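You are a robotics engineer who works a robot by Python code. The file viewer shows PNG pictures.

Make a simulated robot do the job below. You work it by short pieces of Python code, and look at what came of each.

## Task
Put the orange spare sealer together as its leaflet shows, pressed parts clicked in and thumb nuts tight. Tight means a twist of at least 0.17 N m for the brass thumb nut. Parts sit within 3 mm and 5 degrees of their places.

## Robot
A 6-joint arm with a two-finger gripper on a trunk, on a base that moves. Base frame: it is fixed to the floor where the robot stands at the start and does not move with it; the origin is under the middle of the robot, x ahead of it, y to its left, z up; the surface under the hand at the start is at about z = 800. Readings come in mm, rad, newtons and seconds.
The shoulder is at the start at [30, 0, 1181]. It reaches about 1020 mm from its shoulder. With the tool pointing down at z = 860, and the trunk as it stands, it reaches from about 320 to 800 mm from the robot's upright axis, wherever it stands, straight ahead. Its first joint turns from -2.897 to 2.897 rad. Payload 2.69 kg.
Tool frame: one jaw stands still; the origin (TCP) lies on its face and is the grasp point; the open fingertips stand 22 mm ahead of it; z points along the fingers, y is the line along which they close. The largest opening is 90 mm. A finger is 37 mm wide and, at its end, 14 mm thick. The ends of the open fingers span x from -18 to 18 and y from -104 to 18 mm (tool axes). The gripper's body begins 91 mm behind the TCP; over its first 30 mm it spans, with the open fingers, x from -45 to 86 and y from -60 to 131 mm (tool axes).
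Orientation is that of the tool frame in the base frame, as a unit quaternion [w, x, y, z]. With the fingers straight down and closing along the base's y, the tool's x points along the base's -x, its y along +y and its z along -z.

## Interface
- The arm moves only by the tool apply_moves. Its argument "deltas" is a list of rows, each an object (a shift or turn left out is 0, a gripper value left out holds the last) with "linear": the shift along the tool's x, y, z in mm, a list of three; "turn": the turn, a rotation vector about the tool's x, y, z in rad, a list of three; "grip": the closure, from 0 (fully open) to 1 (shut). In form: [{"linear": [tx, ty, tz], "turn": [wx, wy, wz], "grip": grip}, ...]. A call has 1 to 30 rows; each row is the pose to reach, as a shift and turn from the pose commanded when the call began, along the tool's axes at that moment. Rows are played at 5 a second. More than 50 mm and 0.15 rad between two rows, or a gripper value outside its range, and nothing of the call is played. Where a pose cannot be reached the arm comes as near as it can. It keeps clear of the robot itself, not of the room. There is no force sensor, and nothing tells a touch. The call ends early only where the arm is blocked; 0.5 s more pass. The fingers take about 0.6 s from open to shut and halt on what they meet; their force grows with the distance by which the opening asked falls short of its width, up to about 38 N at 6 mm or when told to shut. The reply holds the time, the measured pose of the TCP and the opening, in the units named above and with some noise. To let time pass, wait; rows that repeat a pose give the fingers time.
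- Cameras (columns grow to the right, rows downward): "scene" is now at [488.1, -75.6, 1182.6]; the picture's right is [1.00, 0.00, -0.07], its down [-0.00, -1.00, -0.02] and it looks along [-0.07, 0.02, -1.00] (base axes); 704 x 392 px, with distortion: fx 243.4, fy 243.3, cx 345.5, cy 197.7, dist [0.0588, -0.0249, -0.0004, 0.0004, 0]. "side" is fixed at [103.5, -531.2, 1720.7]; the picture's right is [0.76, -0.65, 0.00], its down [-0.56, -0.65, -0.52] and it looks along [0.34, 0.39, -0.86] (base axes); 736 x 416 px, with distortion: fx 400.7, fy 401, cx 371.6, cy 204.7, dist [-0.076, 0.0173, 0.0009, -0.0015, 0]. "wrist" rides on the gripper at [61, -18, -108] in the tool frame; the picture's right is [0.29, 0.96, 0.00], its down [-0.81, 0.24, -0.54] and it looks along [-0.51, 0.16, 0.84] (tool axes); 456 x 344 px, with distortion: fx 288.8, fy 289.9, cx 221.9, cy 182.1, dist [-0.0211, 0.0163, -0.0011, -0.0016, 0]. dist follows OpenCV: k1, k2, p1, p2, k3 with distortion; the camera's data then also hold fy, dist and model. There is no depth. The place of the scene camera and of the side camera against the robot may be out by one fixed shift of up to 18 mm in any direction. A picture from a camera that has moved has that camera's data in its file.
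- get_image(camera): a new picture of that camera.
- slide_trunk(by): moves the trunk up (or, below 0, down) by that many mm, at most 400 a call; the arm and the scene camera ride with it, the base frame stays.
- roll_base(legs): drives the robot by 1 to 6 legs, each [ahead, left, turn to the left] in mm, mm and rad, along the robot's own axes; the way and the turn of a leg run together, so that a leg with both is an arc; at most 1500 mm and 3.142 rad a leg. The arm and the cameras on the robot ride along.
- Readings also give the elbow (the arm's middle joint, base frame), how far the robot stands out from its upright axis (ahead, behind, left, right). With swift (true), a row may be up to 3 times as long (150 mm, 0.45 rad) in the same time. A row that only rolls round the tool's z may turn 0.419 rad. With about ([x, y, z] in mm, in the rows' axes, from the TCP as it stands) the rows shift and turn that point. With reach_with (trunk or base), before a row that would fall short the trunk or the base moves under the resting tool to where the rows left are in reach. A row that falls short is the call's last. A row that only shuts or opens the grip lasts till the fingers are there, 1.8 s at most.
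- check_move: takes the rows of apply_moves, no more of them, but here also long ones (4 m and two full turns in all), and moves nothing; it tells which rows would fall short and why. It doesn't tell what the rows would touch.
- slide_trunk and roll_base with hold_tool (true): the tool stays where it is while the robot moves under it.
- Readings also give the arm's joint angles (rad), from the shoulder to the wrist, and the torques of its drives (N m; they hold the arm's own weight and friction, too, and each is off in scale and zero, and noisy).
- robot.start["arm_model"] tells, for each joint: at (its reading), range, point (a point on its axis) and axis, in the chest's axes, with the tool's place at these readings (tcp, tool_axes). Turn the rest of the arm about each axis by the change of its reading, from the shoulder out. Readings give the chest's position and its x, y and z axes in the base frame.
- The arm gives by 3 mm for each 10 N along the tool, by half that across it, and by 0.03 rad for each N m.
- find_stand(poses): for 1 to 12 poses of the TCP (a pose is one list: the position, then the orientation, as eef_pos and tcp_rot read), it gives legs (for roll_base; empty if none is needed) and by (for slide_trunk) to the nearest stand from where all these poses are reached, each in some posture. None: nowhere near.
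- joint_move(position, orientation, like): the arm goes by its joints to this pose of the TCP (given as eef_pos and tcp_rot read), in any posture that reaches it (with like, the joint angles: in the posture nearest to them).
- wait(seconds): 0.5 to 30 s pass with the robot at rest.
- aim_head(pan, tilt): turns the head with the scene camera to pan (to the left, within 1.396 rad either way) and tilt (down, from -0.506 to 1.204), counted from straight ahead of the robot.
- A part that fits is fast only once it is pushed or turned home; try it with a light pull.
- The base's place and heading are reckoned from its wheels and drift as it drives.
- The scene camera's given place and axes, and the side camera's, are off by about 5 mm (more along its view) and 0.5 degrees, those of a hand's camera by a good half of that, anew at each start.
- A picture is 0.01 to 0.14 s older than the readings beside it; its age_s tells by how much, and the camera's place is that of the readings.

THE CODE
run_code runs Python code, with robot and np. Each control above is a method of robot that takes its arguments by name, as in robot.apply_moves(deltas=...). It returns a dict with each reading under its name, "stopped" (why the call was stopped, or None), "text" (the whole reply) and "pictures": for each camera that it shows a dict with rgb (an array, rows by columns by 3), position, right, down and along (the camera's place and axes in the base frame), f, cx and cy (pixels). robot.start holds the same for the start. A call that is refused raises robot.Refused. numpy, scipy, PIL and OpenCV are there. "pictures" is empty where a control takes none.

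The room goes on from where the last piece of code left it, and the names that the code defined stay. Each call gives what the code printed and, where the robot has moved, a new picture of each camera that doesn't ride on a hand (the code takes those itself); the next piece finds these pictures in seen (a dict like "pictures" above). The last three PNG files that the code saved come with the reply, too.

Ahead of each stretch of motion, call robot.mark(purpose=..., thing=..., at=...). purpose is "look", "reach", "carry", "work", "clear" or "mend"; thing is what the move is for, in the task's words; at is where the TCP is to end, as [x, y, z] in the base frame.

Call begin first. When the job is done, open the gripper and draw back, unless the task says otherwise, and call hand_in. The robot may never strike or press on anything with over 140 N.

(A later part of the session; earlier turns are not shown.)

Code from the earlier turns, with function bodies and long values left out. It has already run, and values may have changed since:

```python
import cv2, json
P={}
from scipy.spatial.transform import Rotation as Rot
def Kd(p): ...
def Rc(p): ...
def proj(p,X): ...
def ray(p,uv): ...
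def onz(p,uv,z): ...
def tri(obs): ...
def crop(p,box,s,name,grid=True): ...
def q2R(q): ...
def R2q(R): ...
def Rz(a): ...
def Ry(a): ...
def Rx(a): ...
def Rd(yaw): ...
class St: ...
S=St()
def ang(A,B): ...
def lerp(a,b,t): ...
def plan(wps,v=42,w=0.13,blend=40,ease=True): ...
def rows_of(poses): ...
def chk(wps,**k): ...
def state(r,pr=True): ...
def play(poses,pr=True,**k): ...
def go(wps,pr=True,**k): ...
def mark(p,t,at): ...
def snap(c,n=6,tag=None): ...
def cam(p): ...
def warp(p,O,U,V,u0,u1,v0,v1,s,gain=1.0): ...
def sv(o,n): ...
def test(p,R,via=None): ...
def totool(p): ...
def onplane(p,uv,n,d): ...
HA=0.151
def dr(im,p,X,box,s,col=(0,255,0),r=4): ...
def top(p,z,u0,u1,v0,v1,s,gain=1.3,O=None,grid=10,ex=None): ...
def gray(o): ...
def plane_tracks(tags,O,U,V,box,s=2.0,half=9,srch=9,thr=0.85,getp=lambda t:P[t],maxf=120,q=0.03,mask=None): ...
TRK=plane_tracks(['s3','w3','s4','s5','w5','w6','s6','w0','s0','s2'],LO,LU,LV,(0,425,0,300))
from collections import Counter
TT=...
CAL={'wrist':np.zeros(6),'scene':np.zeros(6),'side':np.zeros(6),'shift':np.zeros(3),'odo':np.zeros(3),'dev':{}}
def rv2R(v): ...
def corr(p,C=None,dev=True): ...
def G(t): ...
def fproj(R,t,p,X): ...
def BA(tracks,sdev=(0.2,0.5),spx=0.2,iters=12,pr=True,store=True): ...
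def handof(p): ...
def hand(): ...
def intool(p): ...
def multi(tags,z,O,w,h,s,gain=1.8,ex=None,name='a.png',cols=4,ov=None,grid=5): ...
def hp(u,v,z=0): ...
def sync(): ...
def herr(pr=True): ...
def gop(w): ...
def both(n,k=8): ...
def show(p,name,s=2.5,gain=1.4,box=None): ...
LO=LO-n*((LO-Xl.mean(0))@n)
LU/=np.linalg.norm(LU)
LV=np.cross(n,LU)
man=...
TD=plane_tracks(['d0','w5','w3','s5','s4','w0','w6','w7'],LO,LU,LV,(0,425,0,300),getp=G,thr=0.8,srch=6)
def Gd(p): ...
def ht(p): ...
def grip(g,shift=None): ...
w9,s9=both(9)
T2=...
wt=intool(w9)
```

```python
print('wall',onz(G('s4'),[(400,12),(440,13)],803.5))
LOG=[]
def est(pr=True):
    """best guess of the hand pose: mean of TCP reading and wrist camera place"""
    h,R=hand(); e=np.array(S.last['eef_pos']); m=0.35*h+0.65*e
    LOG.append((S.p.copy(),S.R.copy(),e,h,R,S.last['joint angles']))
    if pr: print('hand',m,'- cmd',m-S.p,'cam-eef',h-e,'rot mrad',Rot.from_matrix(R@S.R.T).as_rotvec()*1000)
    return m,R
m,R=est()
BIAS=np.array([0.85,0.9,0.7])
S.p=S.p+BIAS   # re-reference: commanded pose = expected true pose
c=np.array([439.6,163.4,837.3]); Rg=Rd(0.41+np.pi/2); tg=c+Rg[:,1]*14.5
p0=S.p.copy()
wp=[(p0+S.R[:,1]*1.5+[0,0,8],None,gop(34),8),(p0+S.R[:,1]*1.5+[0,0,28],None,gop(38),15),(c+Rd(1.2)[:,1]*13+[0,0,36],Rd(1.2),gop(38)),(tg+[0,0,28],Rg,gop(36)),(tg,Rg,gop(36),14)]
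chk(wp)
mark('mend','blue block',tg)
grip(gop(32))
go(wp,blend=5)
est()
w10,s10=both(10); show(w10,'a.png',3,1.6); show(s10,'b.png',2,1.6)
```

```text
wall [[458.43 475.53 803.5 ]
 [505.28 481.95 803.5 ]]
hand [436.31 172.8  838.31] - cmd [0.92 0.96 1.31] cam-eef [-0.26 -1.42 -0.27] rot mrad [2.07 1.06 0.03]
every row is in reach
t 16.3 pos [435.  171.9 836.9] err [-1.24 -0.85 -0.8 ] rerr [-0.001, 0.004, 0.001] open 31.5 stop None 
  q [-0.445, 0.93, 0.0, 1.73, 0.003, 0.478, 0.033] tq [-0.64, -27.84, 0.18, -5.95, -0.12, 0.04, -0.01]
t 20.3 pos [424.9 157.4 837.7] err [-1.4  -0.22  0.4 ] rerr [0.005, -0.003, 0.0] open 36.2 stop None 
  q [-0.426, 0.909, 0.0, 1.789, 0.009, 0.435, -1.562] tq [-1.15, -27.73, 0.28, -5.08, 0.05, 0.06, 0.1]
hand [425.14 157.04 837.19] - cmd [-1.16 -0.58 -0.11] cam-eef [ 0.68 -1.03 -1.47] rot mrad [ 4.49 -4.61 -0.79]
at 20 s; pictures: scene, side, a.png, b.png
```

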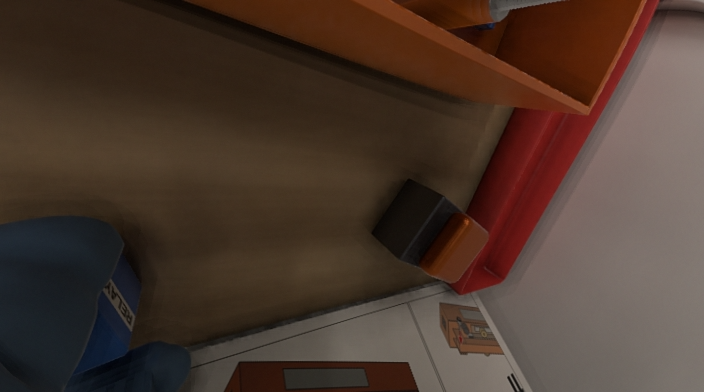

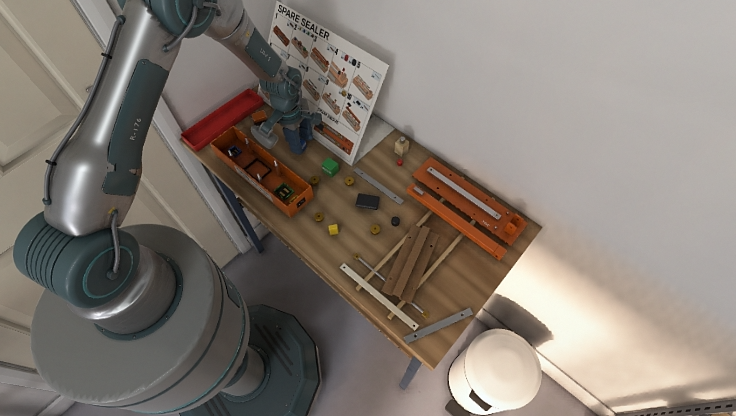

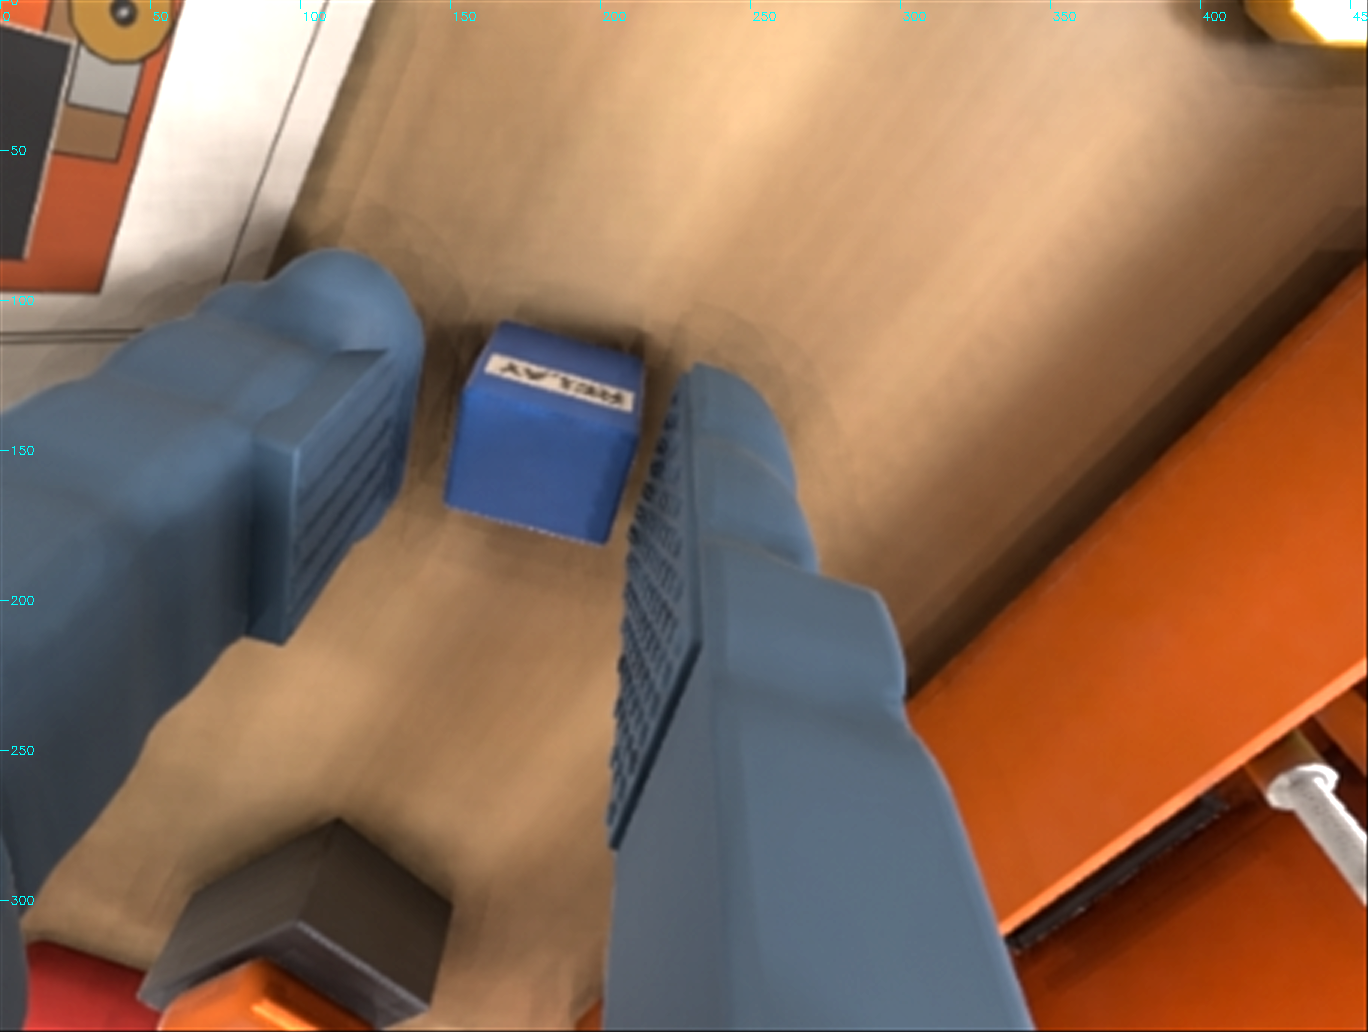

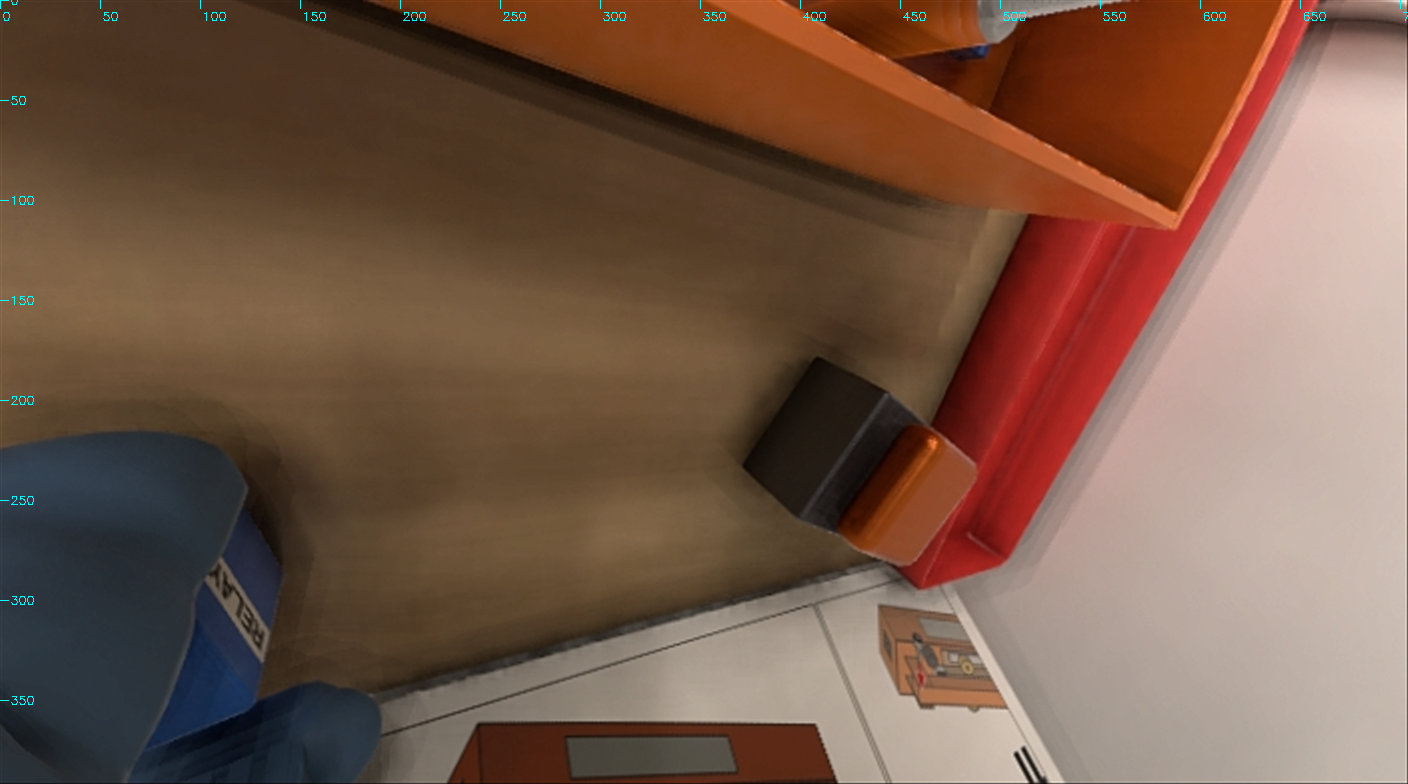

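```python
print(S.last['text'])
for t in('s8','s9','s10'):
    q=totool(P[t]); print(t,P[t]['rd']['head pan, tilt'],q['position'],np.round(Rc(q),3).tolist())
d10=snap('side',8,'d10'); im=crop(d10,(220,50,340,170),9,None); im=np.clip(im*1.6,0,255).astype(np.uint8)
dr(im,Gd(d10),[corr(s10)['position']],(220,50),9,(255,0,0),8); sv(im,'a.png')
```

```text
time_s: 20.3
eef_pos: [424.9, 157.4, 837.7]
tcp_rot: [-0.003, 0.836, -0.548, 0.0]
opening: 36.2
joint angles: [-0.426, 0.909, 0.0, 1.789, 0.009, 0.435, -1.562]
joint torques: [-1.15, -27.73, 0.28, -5.08, 0.05, 0.06, 0.1]
elbow: [245.9, 73.6, 1399.0]
joints allow a turn about the tool's z of: [4.538, -1.396]
trunk travel left (down, up): [-250.0, 290.0]
robot x, y, heading: [-103.0, -65.9, -0.002]
stands out: [591.0, 270.0, 281.0, 270.0]
chest position: [-96.7, -67.9, 1181.2]
chest axes: [[1.0, 0.0014, -0.0033], [-0.0014, 1.0, -0.0013], [0.0033, 0.0013, 1.0]]
head pan, tilt: [-0.499, 0.497]
s8 [-0.499, 0.497] [-52.21  58.82 -66.08] [[-0.876, -0.001, -0.482], [0.23, -0.88, -0.417], [-0.423, -0.476, 0.771]]
s9 [-0.499, 0.497] [-52.25  58.91 -66.08] [[-0.877, -0.001, -0.48], [0.229, -0.879, -0.418], [-0.422, -0.476, 0.771]]
s10 [-0.499, 0.497] [-52.15  57.88 -66.12] [[-0.877, -0.0, -0.48], [0.229, -0.879, -0.419], [-0.422, -0.477, 0.771]]
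at 20 s; pictures: a.png
```

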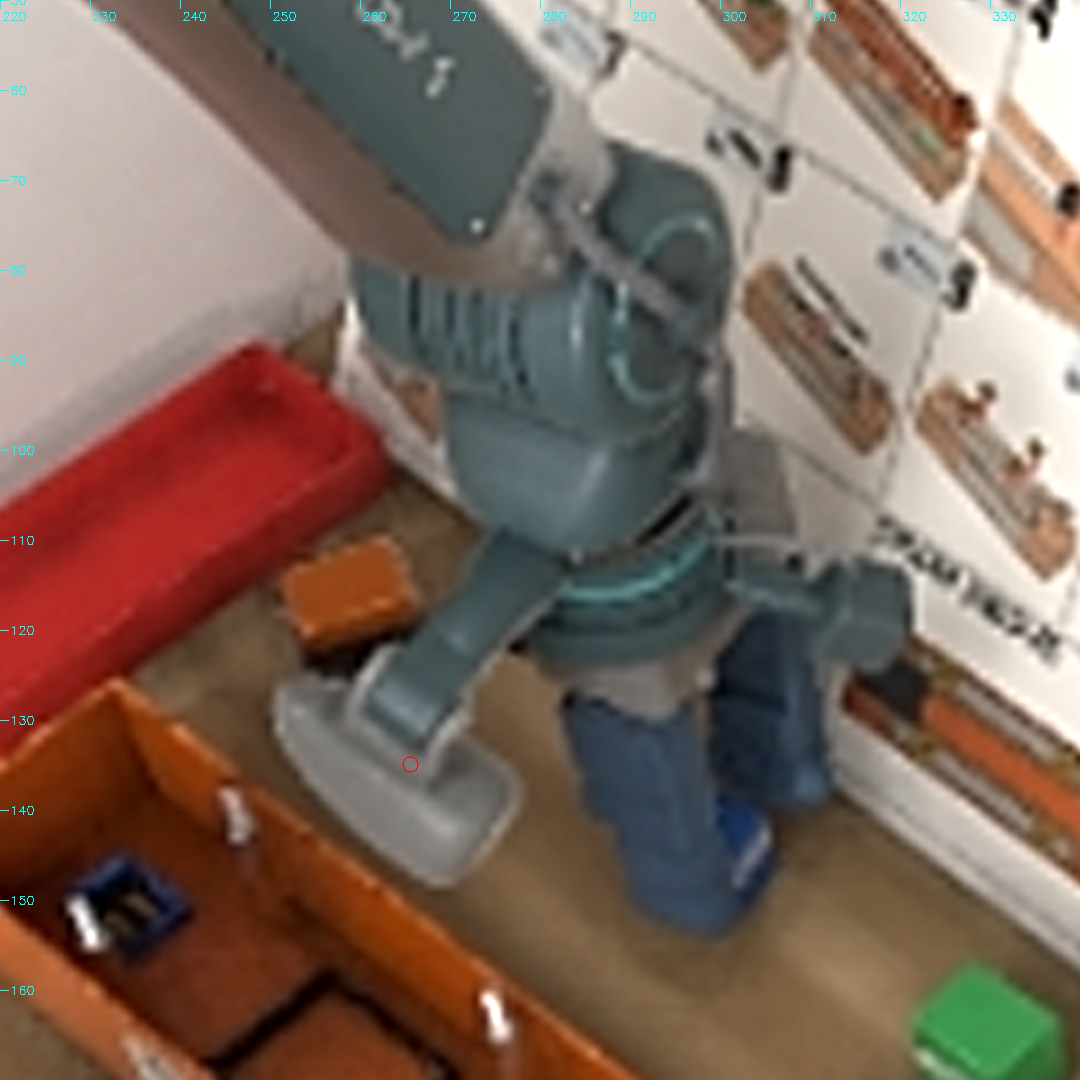

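```python
T3=plane_tracks(['s10','w10','s8','s9','w6','s5','w3','s4'],LO,LU,LV,(0,425,0,130),getp=G,thr=0.85,srch=4,s=3,half=6)
print(len(T3),Counter(t for k in T3 for t in k['ob']))
for k in TRK+TT+man+TD+T2+T3:
    if 'Xe' in k: k['X']=k['Xe'].copy()
# noise of the reported places: wrist 0.8 mm, head 0.4 mm
def BA2(tracks,**k):
    return BA(tracks,sdev=(0.6,0.8),**k)
C=BA2(TRK+TT+man+TD+T2+T3)
for t,uv in(('s9',(71.6,257.2)),('s10',(123.3,244))):
    p=P[t]; p['hand']=(np.array(p['rd']['eef_pos']),p['hand'][1]); q=ht(p); print(q['position'],onplane(q,uv,(0,0,1),21.5))
print(tri([(ht(P['s9']),(71.6,257.2)),(ht(P['s10']),(123.3,244))]))
wt=intool(w10); print(wt['position'])
print('top',onplane(wt,np.array([(463,392),(640,432),(607,545),(445,506)])/3,(0,0,1),837.5-833.5),'bot',onplane(wt,np.array([(502,320),(644,350)])/3,(0,0,1),837.5-803.5))
```

```text
63 Counter({'w3': 56, 's5': 54, 's4': 51, 'w6': 23, 's8': 14, 's9': 14, 's10': 11})
{'d0': (110, 0.08), 's0': (97, 0.07), 's1': (65, 0.07), 's10': (11, 0.04), 's2': (56, 0.08), 's3': (53, 0.03), 's4': (215, 0.04), 's5': (224, 0.06), 's6': (8, 0.02), 's8': (28, 0.06), 's9': (27, 0.05), 'w0': (105, 0.06), 'w3': (313, 0.05), 'w5': (172, 0.05), 'w6': (80, 0.07), 'w7': (12, 0.08), 'w8': (8, 0.09), 'w9': (5, 0.13)}
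wrist [ 3.05 -1.7  -0.06 -1.07 -4.96  0.34] +- [1.01 0.94 0.88 1.28 0.86 0.83]
scene [ 3.46 -0.51  1.42  3.35 -7.63 12.2 ] +- [0.38 0.5  0.48 0.68 1.02 0.77]
side [ 9.52 -0.57  3.74 -0.82 -2.63 -2.33] +- [1.94 2.04 1.89 1.79 1.66 1.37]
shift [ 7.26 -4.96  2.9 ] +- [0.87 1.08 1.09]
odo [-0.44 -0.58  1.12] +- [0.42 0.48 0.61]
{'d0': [0.0, -0.0, -0.0, 0.0, 0.0, 0.0], 's0': [-0.1, -0.2, -0.1, -0.5, -0.2, -0.3], 's1': [0.0, -0.3, 0.3, -0.1, 0.1, -0.5], 's10': [0.2, -0.2, 0.0, -0.4, -0.0, 0.1], 's2': [-0.2, -0.2, 0.2, -0.0, -0.1, 0.7], 's3': [-0.1, 0.2, 0.4, 0.7, 0.4, -0.2], 's4': [0.1, 0.2, -0.1, 0.0, 0.1, 0.1], 's5': [-0.1, -0.1, -0.4, 0.2, 0.1, -0.5], 's6': [0.1, -0.1, 0.1, 0.0, -0.1, 0.2], 's8': [0.1, 0.3, -0.2, -0.4, -0.2, 0.3], 's9': [0.1, 0.3, -0.2, -0.2, -0.2, 0.4], 'w0': [0.4, 0.3, -1.2, -0.5, -0.5, 0.4], 'w3': [-0.1, -0.1, 0.3, -0.3, 0.2, -0.1], 'w5': [-0.4, 0.3, -0.1, -0.4, 1.2, -0.1], 'w6': [0.7, -0.0, 0.5, 1.0, -0.6, -0.0], 'w7': [-0.2, -0.7, 0.5, 0.3, 0.0, -0.2], 'w8': [-0.2, -0.7, 0.6, 0.2, -0.0, -0.4], 'w9': [-0.3, 1.0, -0.7, -0.3, 0.1, 0.2]}
[-60.96  51.61 -68.92] [[-15.95   1.16  21.5 ]]
[-48.1   52.88 -69.49] [[-15.42   2.49  21.5 ]]
(array([-13.42,  -1.14,  26.83]), [0.59, 0.59])
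[  63.19  -15.8  -107.14]
top [[ 11.11 -29.67   4.  ]
 [ 12.32  -4.86   4.  ]
 [ -7.15  -4.61   4.  ]
 [ -7.46 -29.27   4.  ]] bot [[ 11.52 -29.31  34.  ]
 [ 13.33  -5.34  34.  ]]
at 20 s; pictures: none, as the robot has not moved
```

```python
mark('reach','blue block',S.p-S.R[:,1]*3.2)
grip(1.0,-S.R[:,1]*3.2)
assert 22<S.op<28
Rp=Rd(HA); BS=hp(3.0,119.3)
tg=BS+[0,0,872]-Rp@np.array([2.3,-13,0])
wp=[(S.p+[0,0,60],None,1,30),(S.p+[-40,35,105],Rd(1.5),1),(tg+[15,-10,65],Rd(0.3),1),(tg+[0,0,35],Rp,1),(tg,Rp,1,20)]
chk(wp)
mark('carry','blue block',tg)
go(wp,blend=25)
est()
w11,s11=both(11); show(w11,'a.png',3,1.8); show(s11,'b.png',2,1.8)
```

```text
t 21.0 pos [429.5 157.  835.6] err [ 0.26 -1.9  -1.7 ] rerr [0.006, 0.001, -0.001] open 24.5 stop None 
  q [-0.426, 0.915, 0.0, 1.777, 0.009, 0.443, -1.562] tq [-1.4, -28.18, 1.02, -5.05, -0.11, -0.1, 0.09]
every row is in reach
t 25.2 pos [284.5 286.2 870.1] err [ 1.16 -0.39 -1.9 ] rerr [-0.0, 0.002, 0.003] open 24.5 stop None 
  q [-0.787, 0.785, 0.0, 1.951, 0.007, 0.401, 0.63] tq [-0.99, -25.61, 0.49, -4.94, 0.0, 0.1, -0.06]
hand [283.89 286.45 870.89] - cmd [ 0.55 -0.14 -1.11] cam-eef [-1.75  0.71  2.25] rot mrad [0.36 2.77 0.27]
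at 25 s; pictures: scene, side, a.png, b.png
```

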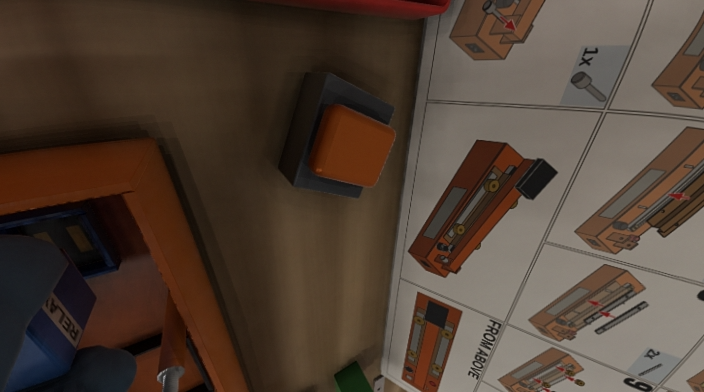

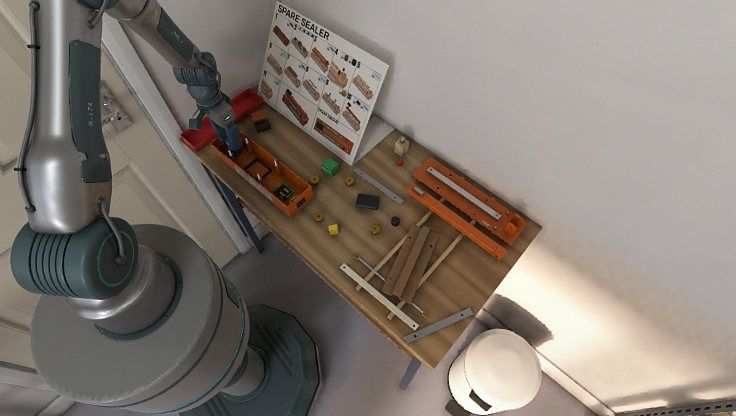

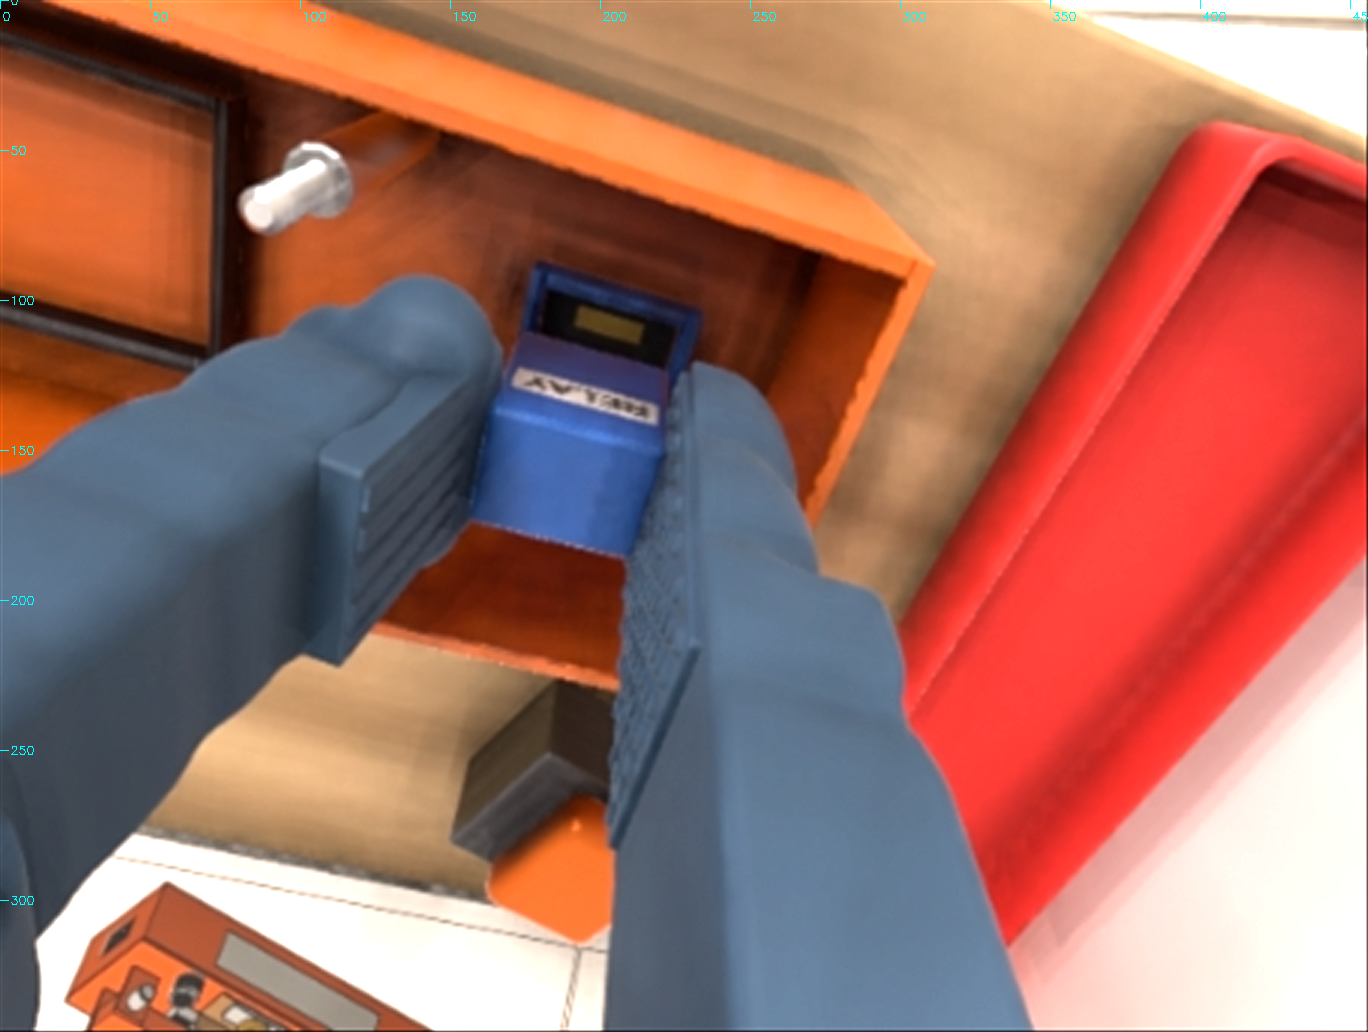

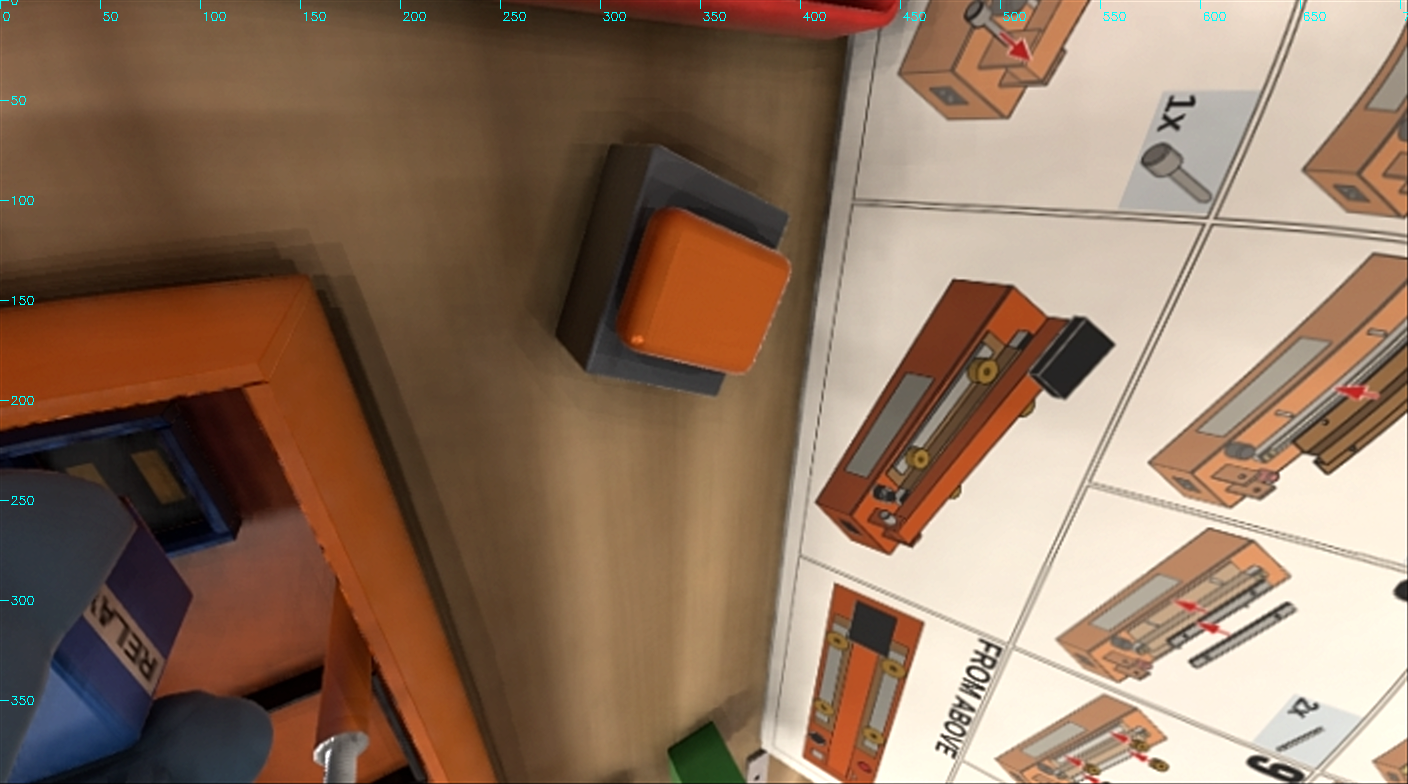

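```python
def headnom(pan,tilt):
    l=111*np.cos(tilt)+25.5*np.sin(tilt); y=90+25.5*np.cos(tilt)-111*np.sin(tilt)
    f=np.array([np.sin(pan)*np.cos(tilt),-np.sin(tilt),np.cos(pan)*np.cos(tilt)]); r=np.array([-np.cos(pan),0,np.sin(pan)])
    return np.array([l*np.sin(pan),y,-162+l*np.cos(pan)]),np.array([r,np.cross(f,r),f]).T
for t in('s2','s3','s4','s5','s6','s8','s9','s10','s11'):
    q=totool(P[t]); a,b=headnom(*P[t]['rd']['head pan, tilt']); print(t,q['position']-a,Rot.from_matrix(Rc(q).T@b.T).as_rotvec()*1000)
HOFF=np.array([0.2,-0.6,-0.2])
def ht(p):
    if p['cam']=='wrist': return intool(p)
    R=p['hand'][1]; a,b=headnom(*p['rd']['head pan, tilt']); d=CAL['scene']
    Rr=R.T@Rc(p).T
    q=dict(p); q['position']=a+HOFF+R.T@CAL['shift']+Rr@d[:3]; Rr=Rr@rv2R(d[3:]*1e-3); q['right'],q['down'],q['along']=Rr.T
    return q
def ttop(q,z,x0,x1,y0,y1,s,gain=1.8,ov=None,grid=5):
    o=np.ascontiguousarray(warp(q,np.array([0,0,z*1.]),np.array([0,1.,0]),np.array([1.,0,0]),y0,y1,x0,x1,s,gain))
    for u in range(int(np.ceil(y0/grid))*grid,int(y1),grid):
        X=int(round((u-y0)*s)); cv2.line(o,(X,0),(X,8),(0,255,255),1); cv2.putText(o,str(u),(X+2,20),0,0.35,(0,255,255),1)
    for v in range(int(np.ceil(x0/grid))*grid,int(x1),grid):
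        Y=int(round((x1-v)*s)); cv2.line(o,(0,Y),(8,Y),(0,255,255),1); cv2.putText(o,str(v),(10,Y+4),0,0.35,(0,255,255),1)
    for sh in ov or []:
        if sh[0]=='r':
            _,cx,cy,a,b=sh; cv2.rectangle(o,(int(round((cy-b/2-y0)*s)),int(round((x1-cx-a/2)*s))),(int(round((cy+b/2-y0)*s)),int(round((x1-cx+a/2)*s))),(0,255,0),1)
        else:
            _,cx,cy,a=sh; cv2.circle(o,(int(round((cy-y0)*s*8)),int(round((x1-cx)*s*8))),int(round(a*s*8)),(0,255,0),1,cv2.LINE_AA,3)
    cv2.putText(o,'%s z=%.1f'%(q.get('tag') or q['cam'],z),(40,o.shape[0]-8),0,0.5,(255,255,255),1)
    return o
def tv(ps,zs,box,s,gain=2.2,ovs=None,name='a.png',grid=5):
    o=np.vstack([np.hstack([ttop(ht(p),z,*box,s,gain,ovs[i] if ovs else None,grid) for i,z in enumerate(zs)]) for p in ps]); sv(o,name)
tv([w11,s11],[3,33,54],(-20,22,-36,10),11,2.8,ovs=[[('r',1.5,-13,20,26)]]*2+[[('r',1.5,-13,26.5,32.5)]])
```

```text
s2 [0.15 0.26 0.59] [-0.16  0.68 -0.4 ]
s3 [-1.58 -0.56 -0.85] [1.21 0.22 1.38]
s4 [-1.   -0.69 -1.03] [-0.8   0.25 -0.14]
s5 [-1.79 -0.01  0.03] [ 0.79 -0.23 -0.03]
s6 [ 0.78  0.29 -0.12] [-0.6   0.09 -1.  ]
s8 [ 0.3  -0.68 -0.43] [-1.33 -3.46  0.3 ]
s9 [ 0.26 -0.58 -0.43] [-0.73 -2.21  0.33]
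s10 [ 0.36 -1.61 -0.47] [ 0.39 -1.87  0.59]
s11 [ 0.62 -0.17 -1.84] [-1.   -1.15  1.69]
at 25 s; pictures: a.png
```

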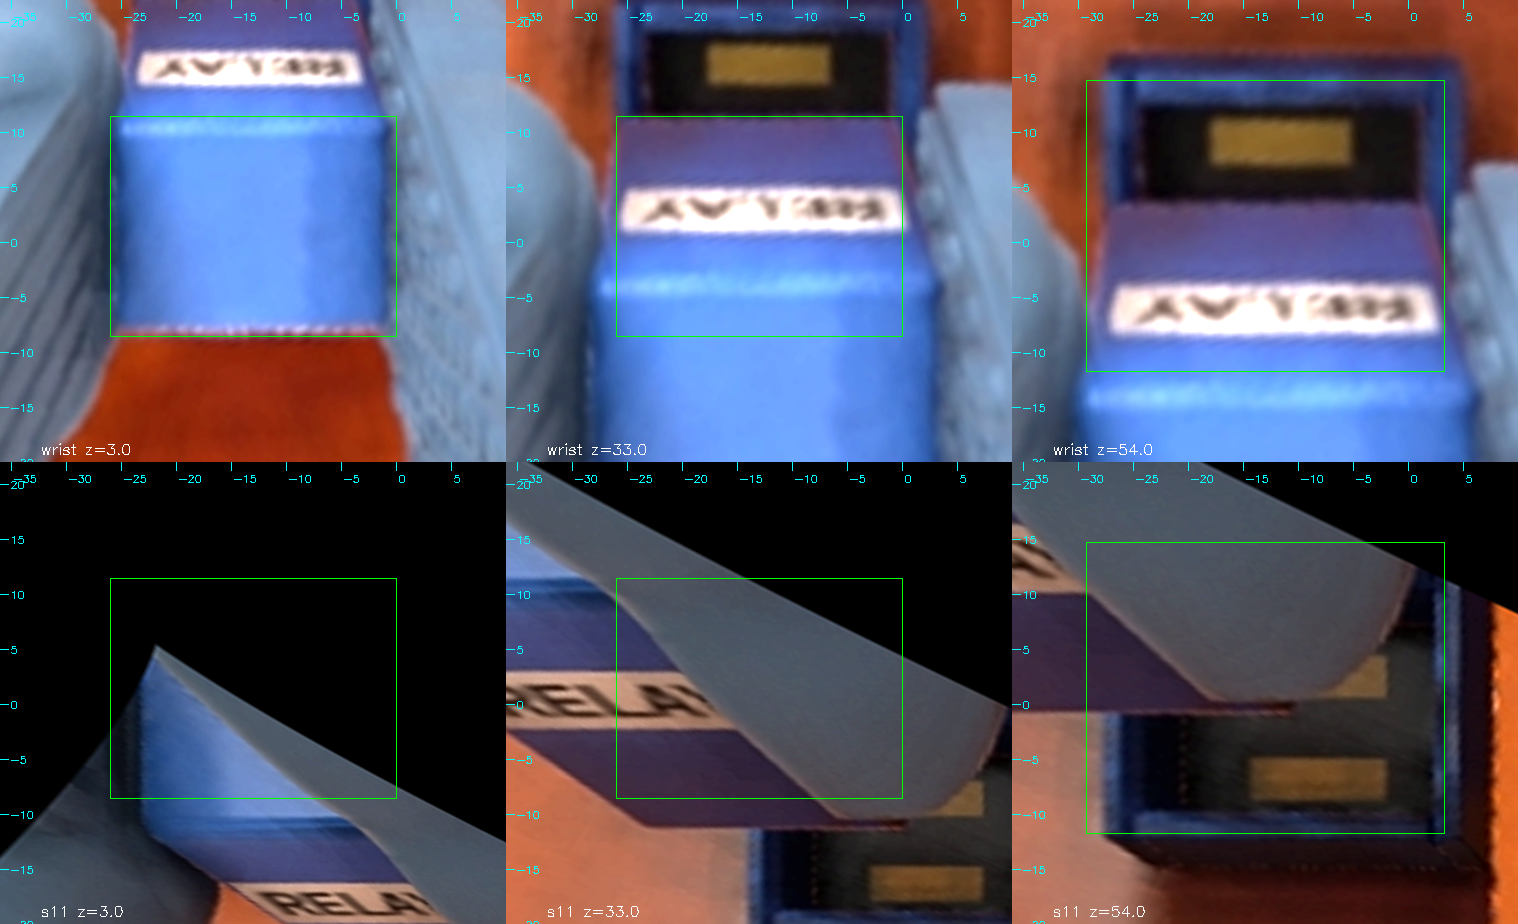

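```python
def rel(dx=0,dy=0,dz=0): return S.p+S.R@np.array([dx,dy,dz])
tg=rel(2.3,1.6,18.5)
mark('carry','blue block',tg)
go([(rel(2.3,1.6,9),None,1,8),(tg,None,1,8)],blend=4)
est()
w12,s12=both(12)
tv([w12,s12],[35.5,38.5],(-20,22,-36,10),13,2.8,ovs=[[('r',0.3,-13,20,26)],[('r',0.3,-13,26.5,32.5)]])
```

```text
t 26.4 pos [281.2 288.  853.4] err [ 0.38  0.17 -0.1 ] rerr [0.002, 0.0, 0.003] open 24.5 stop None 
  q [-0.792, 0.822, 0.0, 1.946, 0.005, 0.367, 0.635] tq [-1.24, -24.22, 0.46, -2.96, -0.01, 0.61, 0.1]
hand [280.72 287.93 853.72] - cmd [-0.1   0.1   0.22] cam-eef [-1.37 -0.2   0.9 ] rot mrad [4.08 0.21 3.52]
at 26 s; pictures: scene, side, a.png
```

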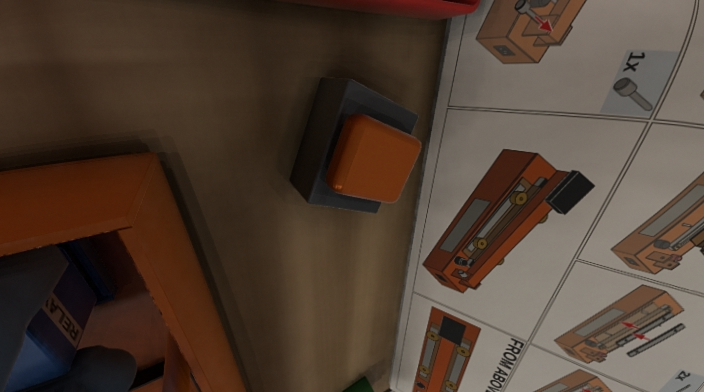

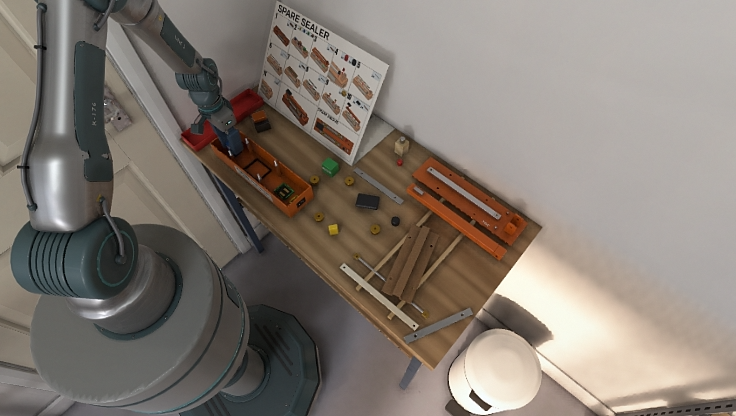

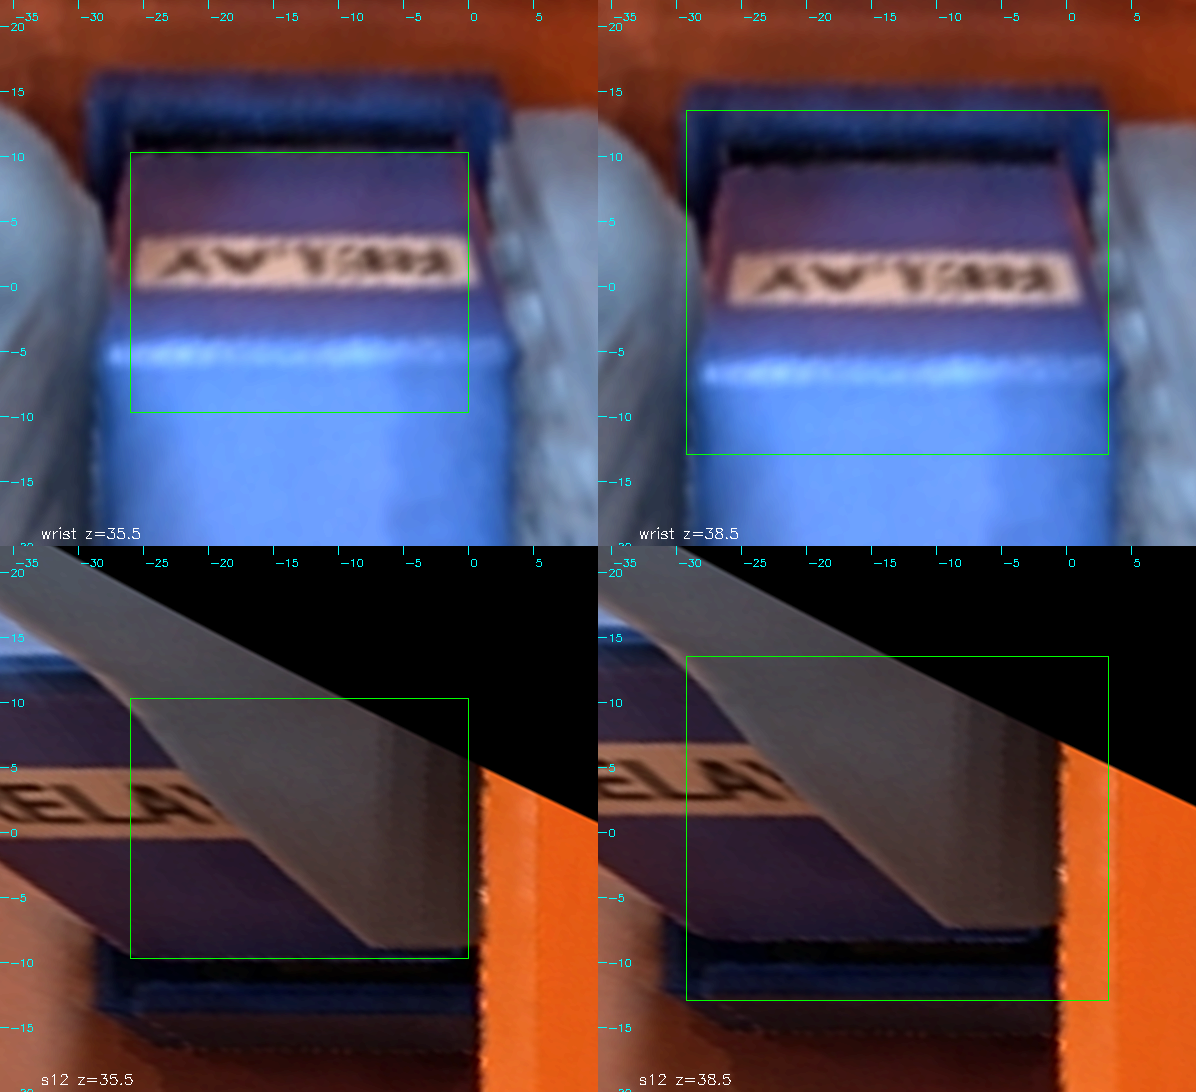

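```python
show(w12,'a.png',3,1.8); show(s12,'b.png',4,3.0,(0,120,300,392))
d12=snap('side',8,'d12'); show(d12,'c.png',10,2.0,(195,90,285,180))
```

```text
at 26 s; pictures: a.png, b.png, c.png
```

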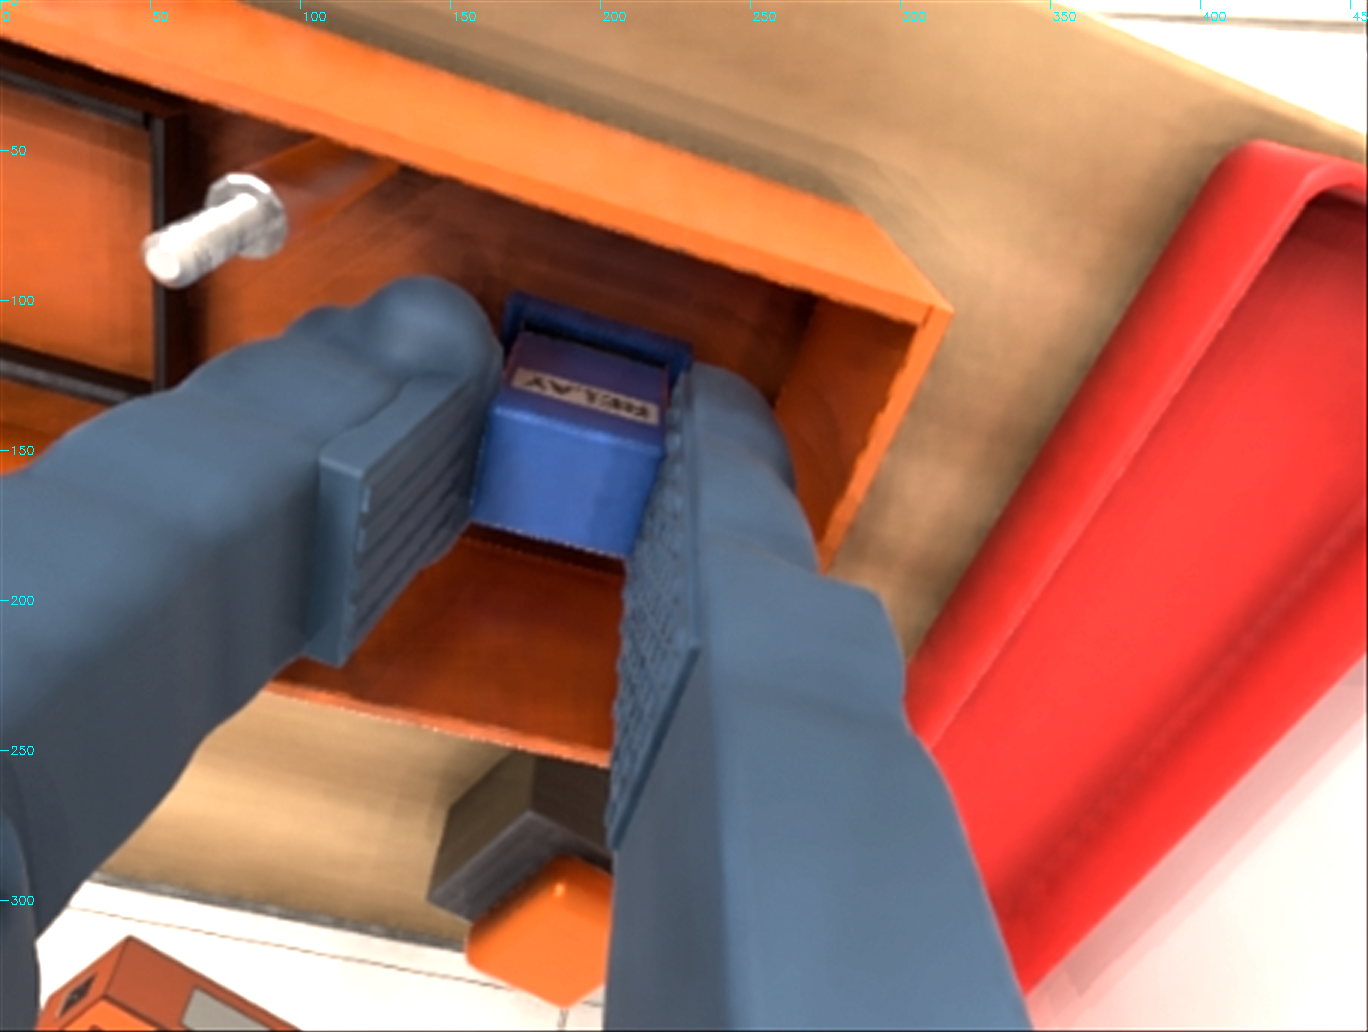

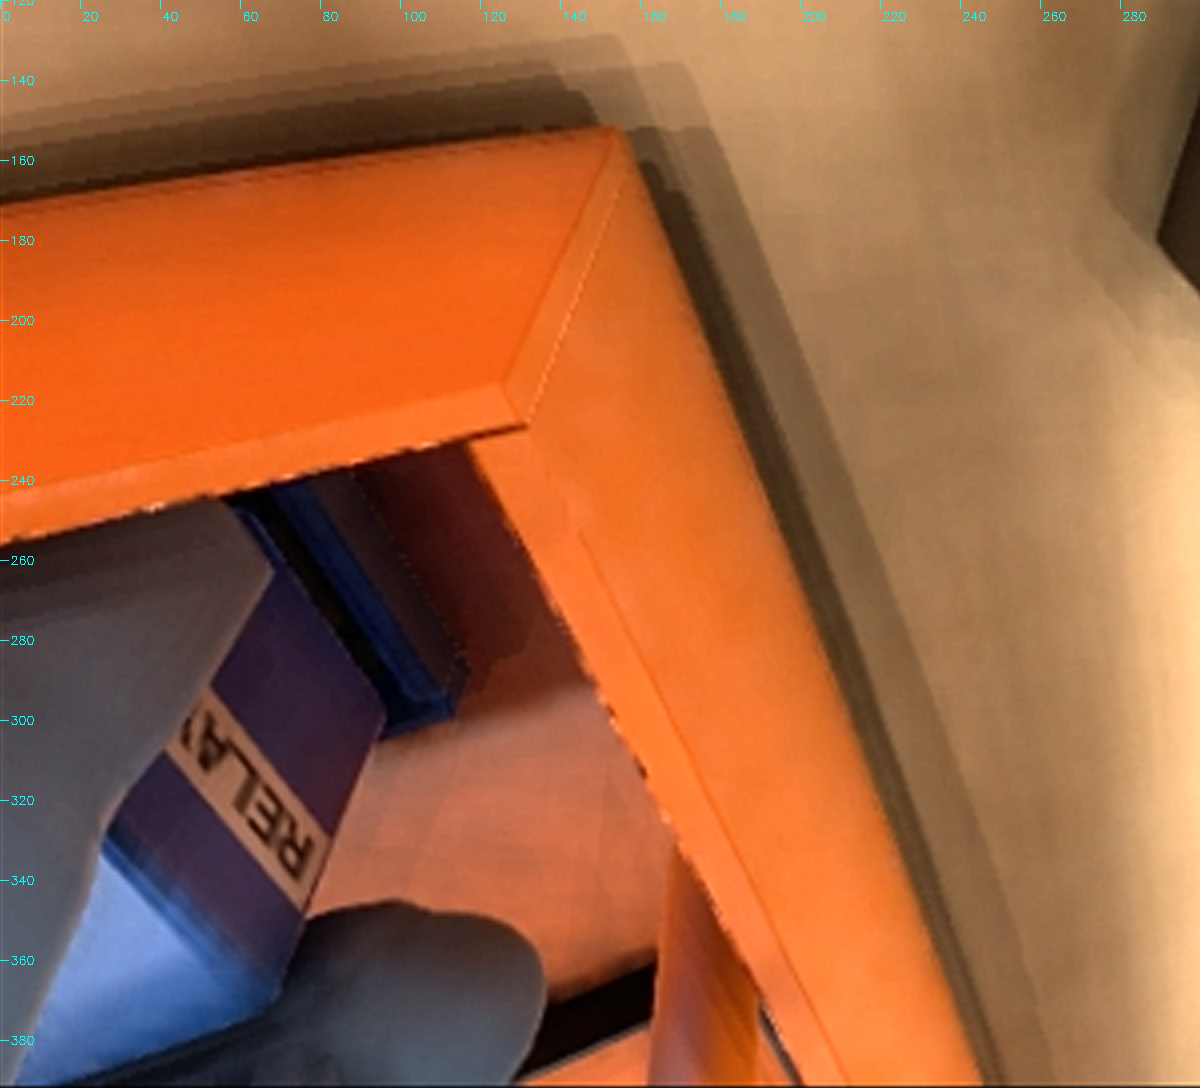

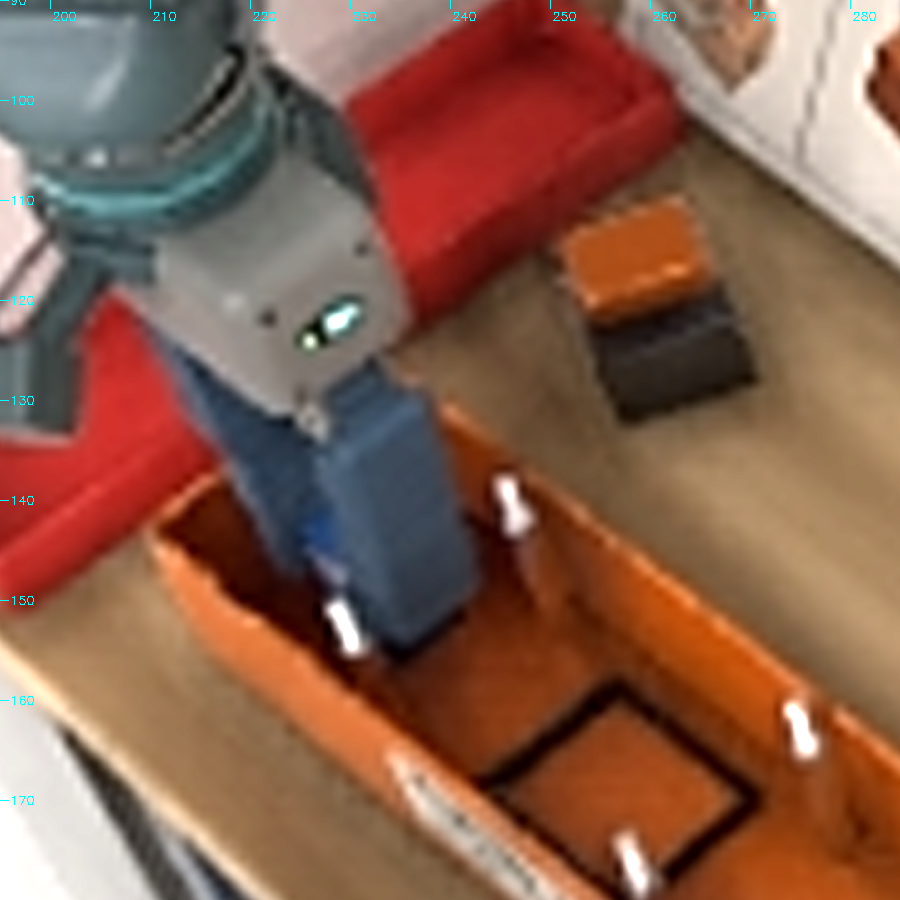

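```python
r=robot.wait(seconds=0.5); state(r)
```

```text
t 26.9 pos [281.1 288.  853.4] err [ 0.28  0.17 -0.1 ] rerr [0.004, -0.002, 0.005] open 24.5 stop None 
  q [-0.792, 0.822, 0.0, 1.948, 0.005, 0.365, 0.635] tq [-1.22, -24.25, 0.42, -2.95, 0.01, 0.83, 0.09]
at 27 s; pictures: scene, side
```

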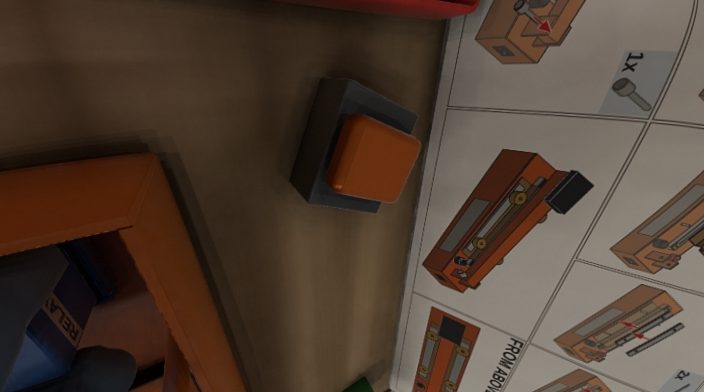

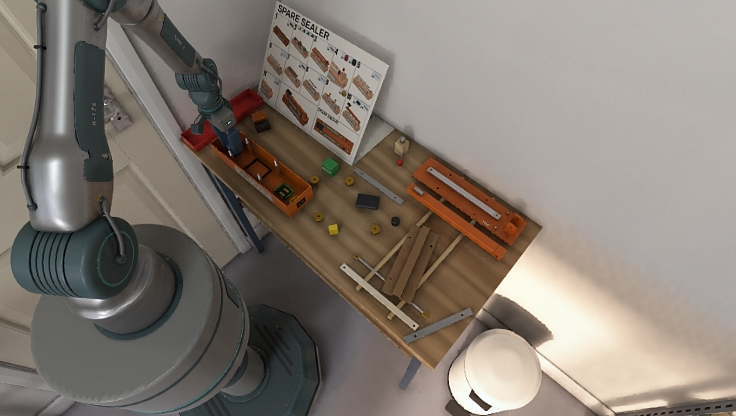

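```python
tg=rel(1.1,-0.5,5)
mark('work','blue block',tg)
go([(tg,None,1,3)])
est()
w13,s13=both(13)
tv([w13,s13],[35.5,38.5],(-20,22,-36,10),13,2.8,ovs=[[('r',0.3,-13,20,26)],[('r',0.3,-13,26.5,32.5)]])
```

```text
t 27.6 pos [281.3 288.  851.5] err [1.49 0.83 3.  ] rerr [0.004, -0.006, 0.007] open 24.5 stop None 
  q [-0.794, 0.827, 0.0, 1.948, -0.002, 0.358, 0.642] tq [-1.48, -20.69, 0.4, -1.57, 0.15, 1.13, 0.08]
hand [281.42 287.78 852.  ] - cmd [1.6  0.61 3.5 ] cam-eef [ 0.33 -0.63  1.43] rot mrad [ 3.54 -4.05  5.83]
at 28 s; pictures: scene, side, a.png
```

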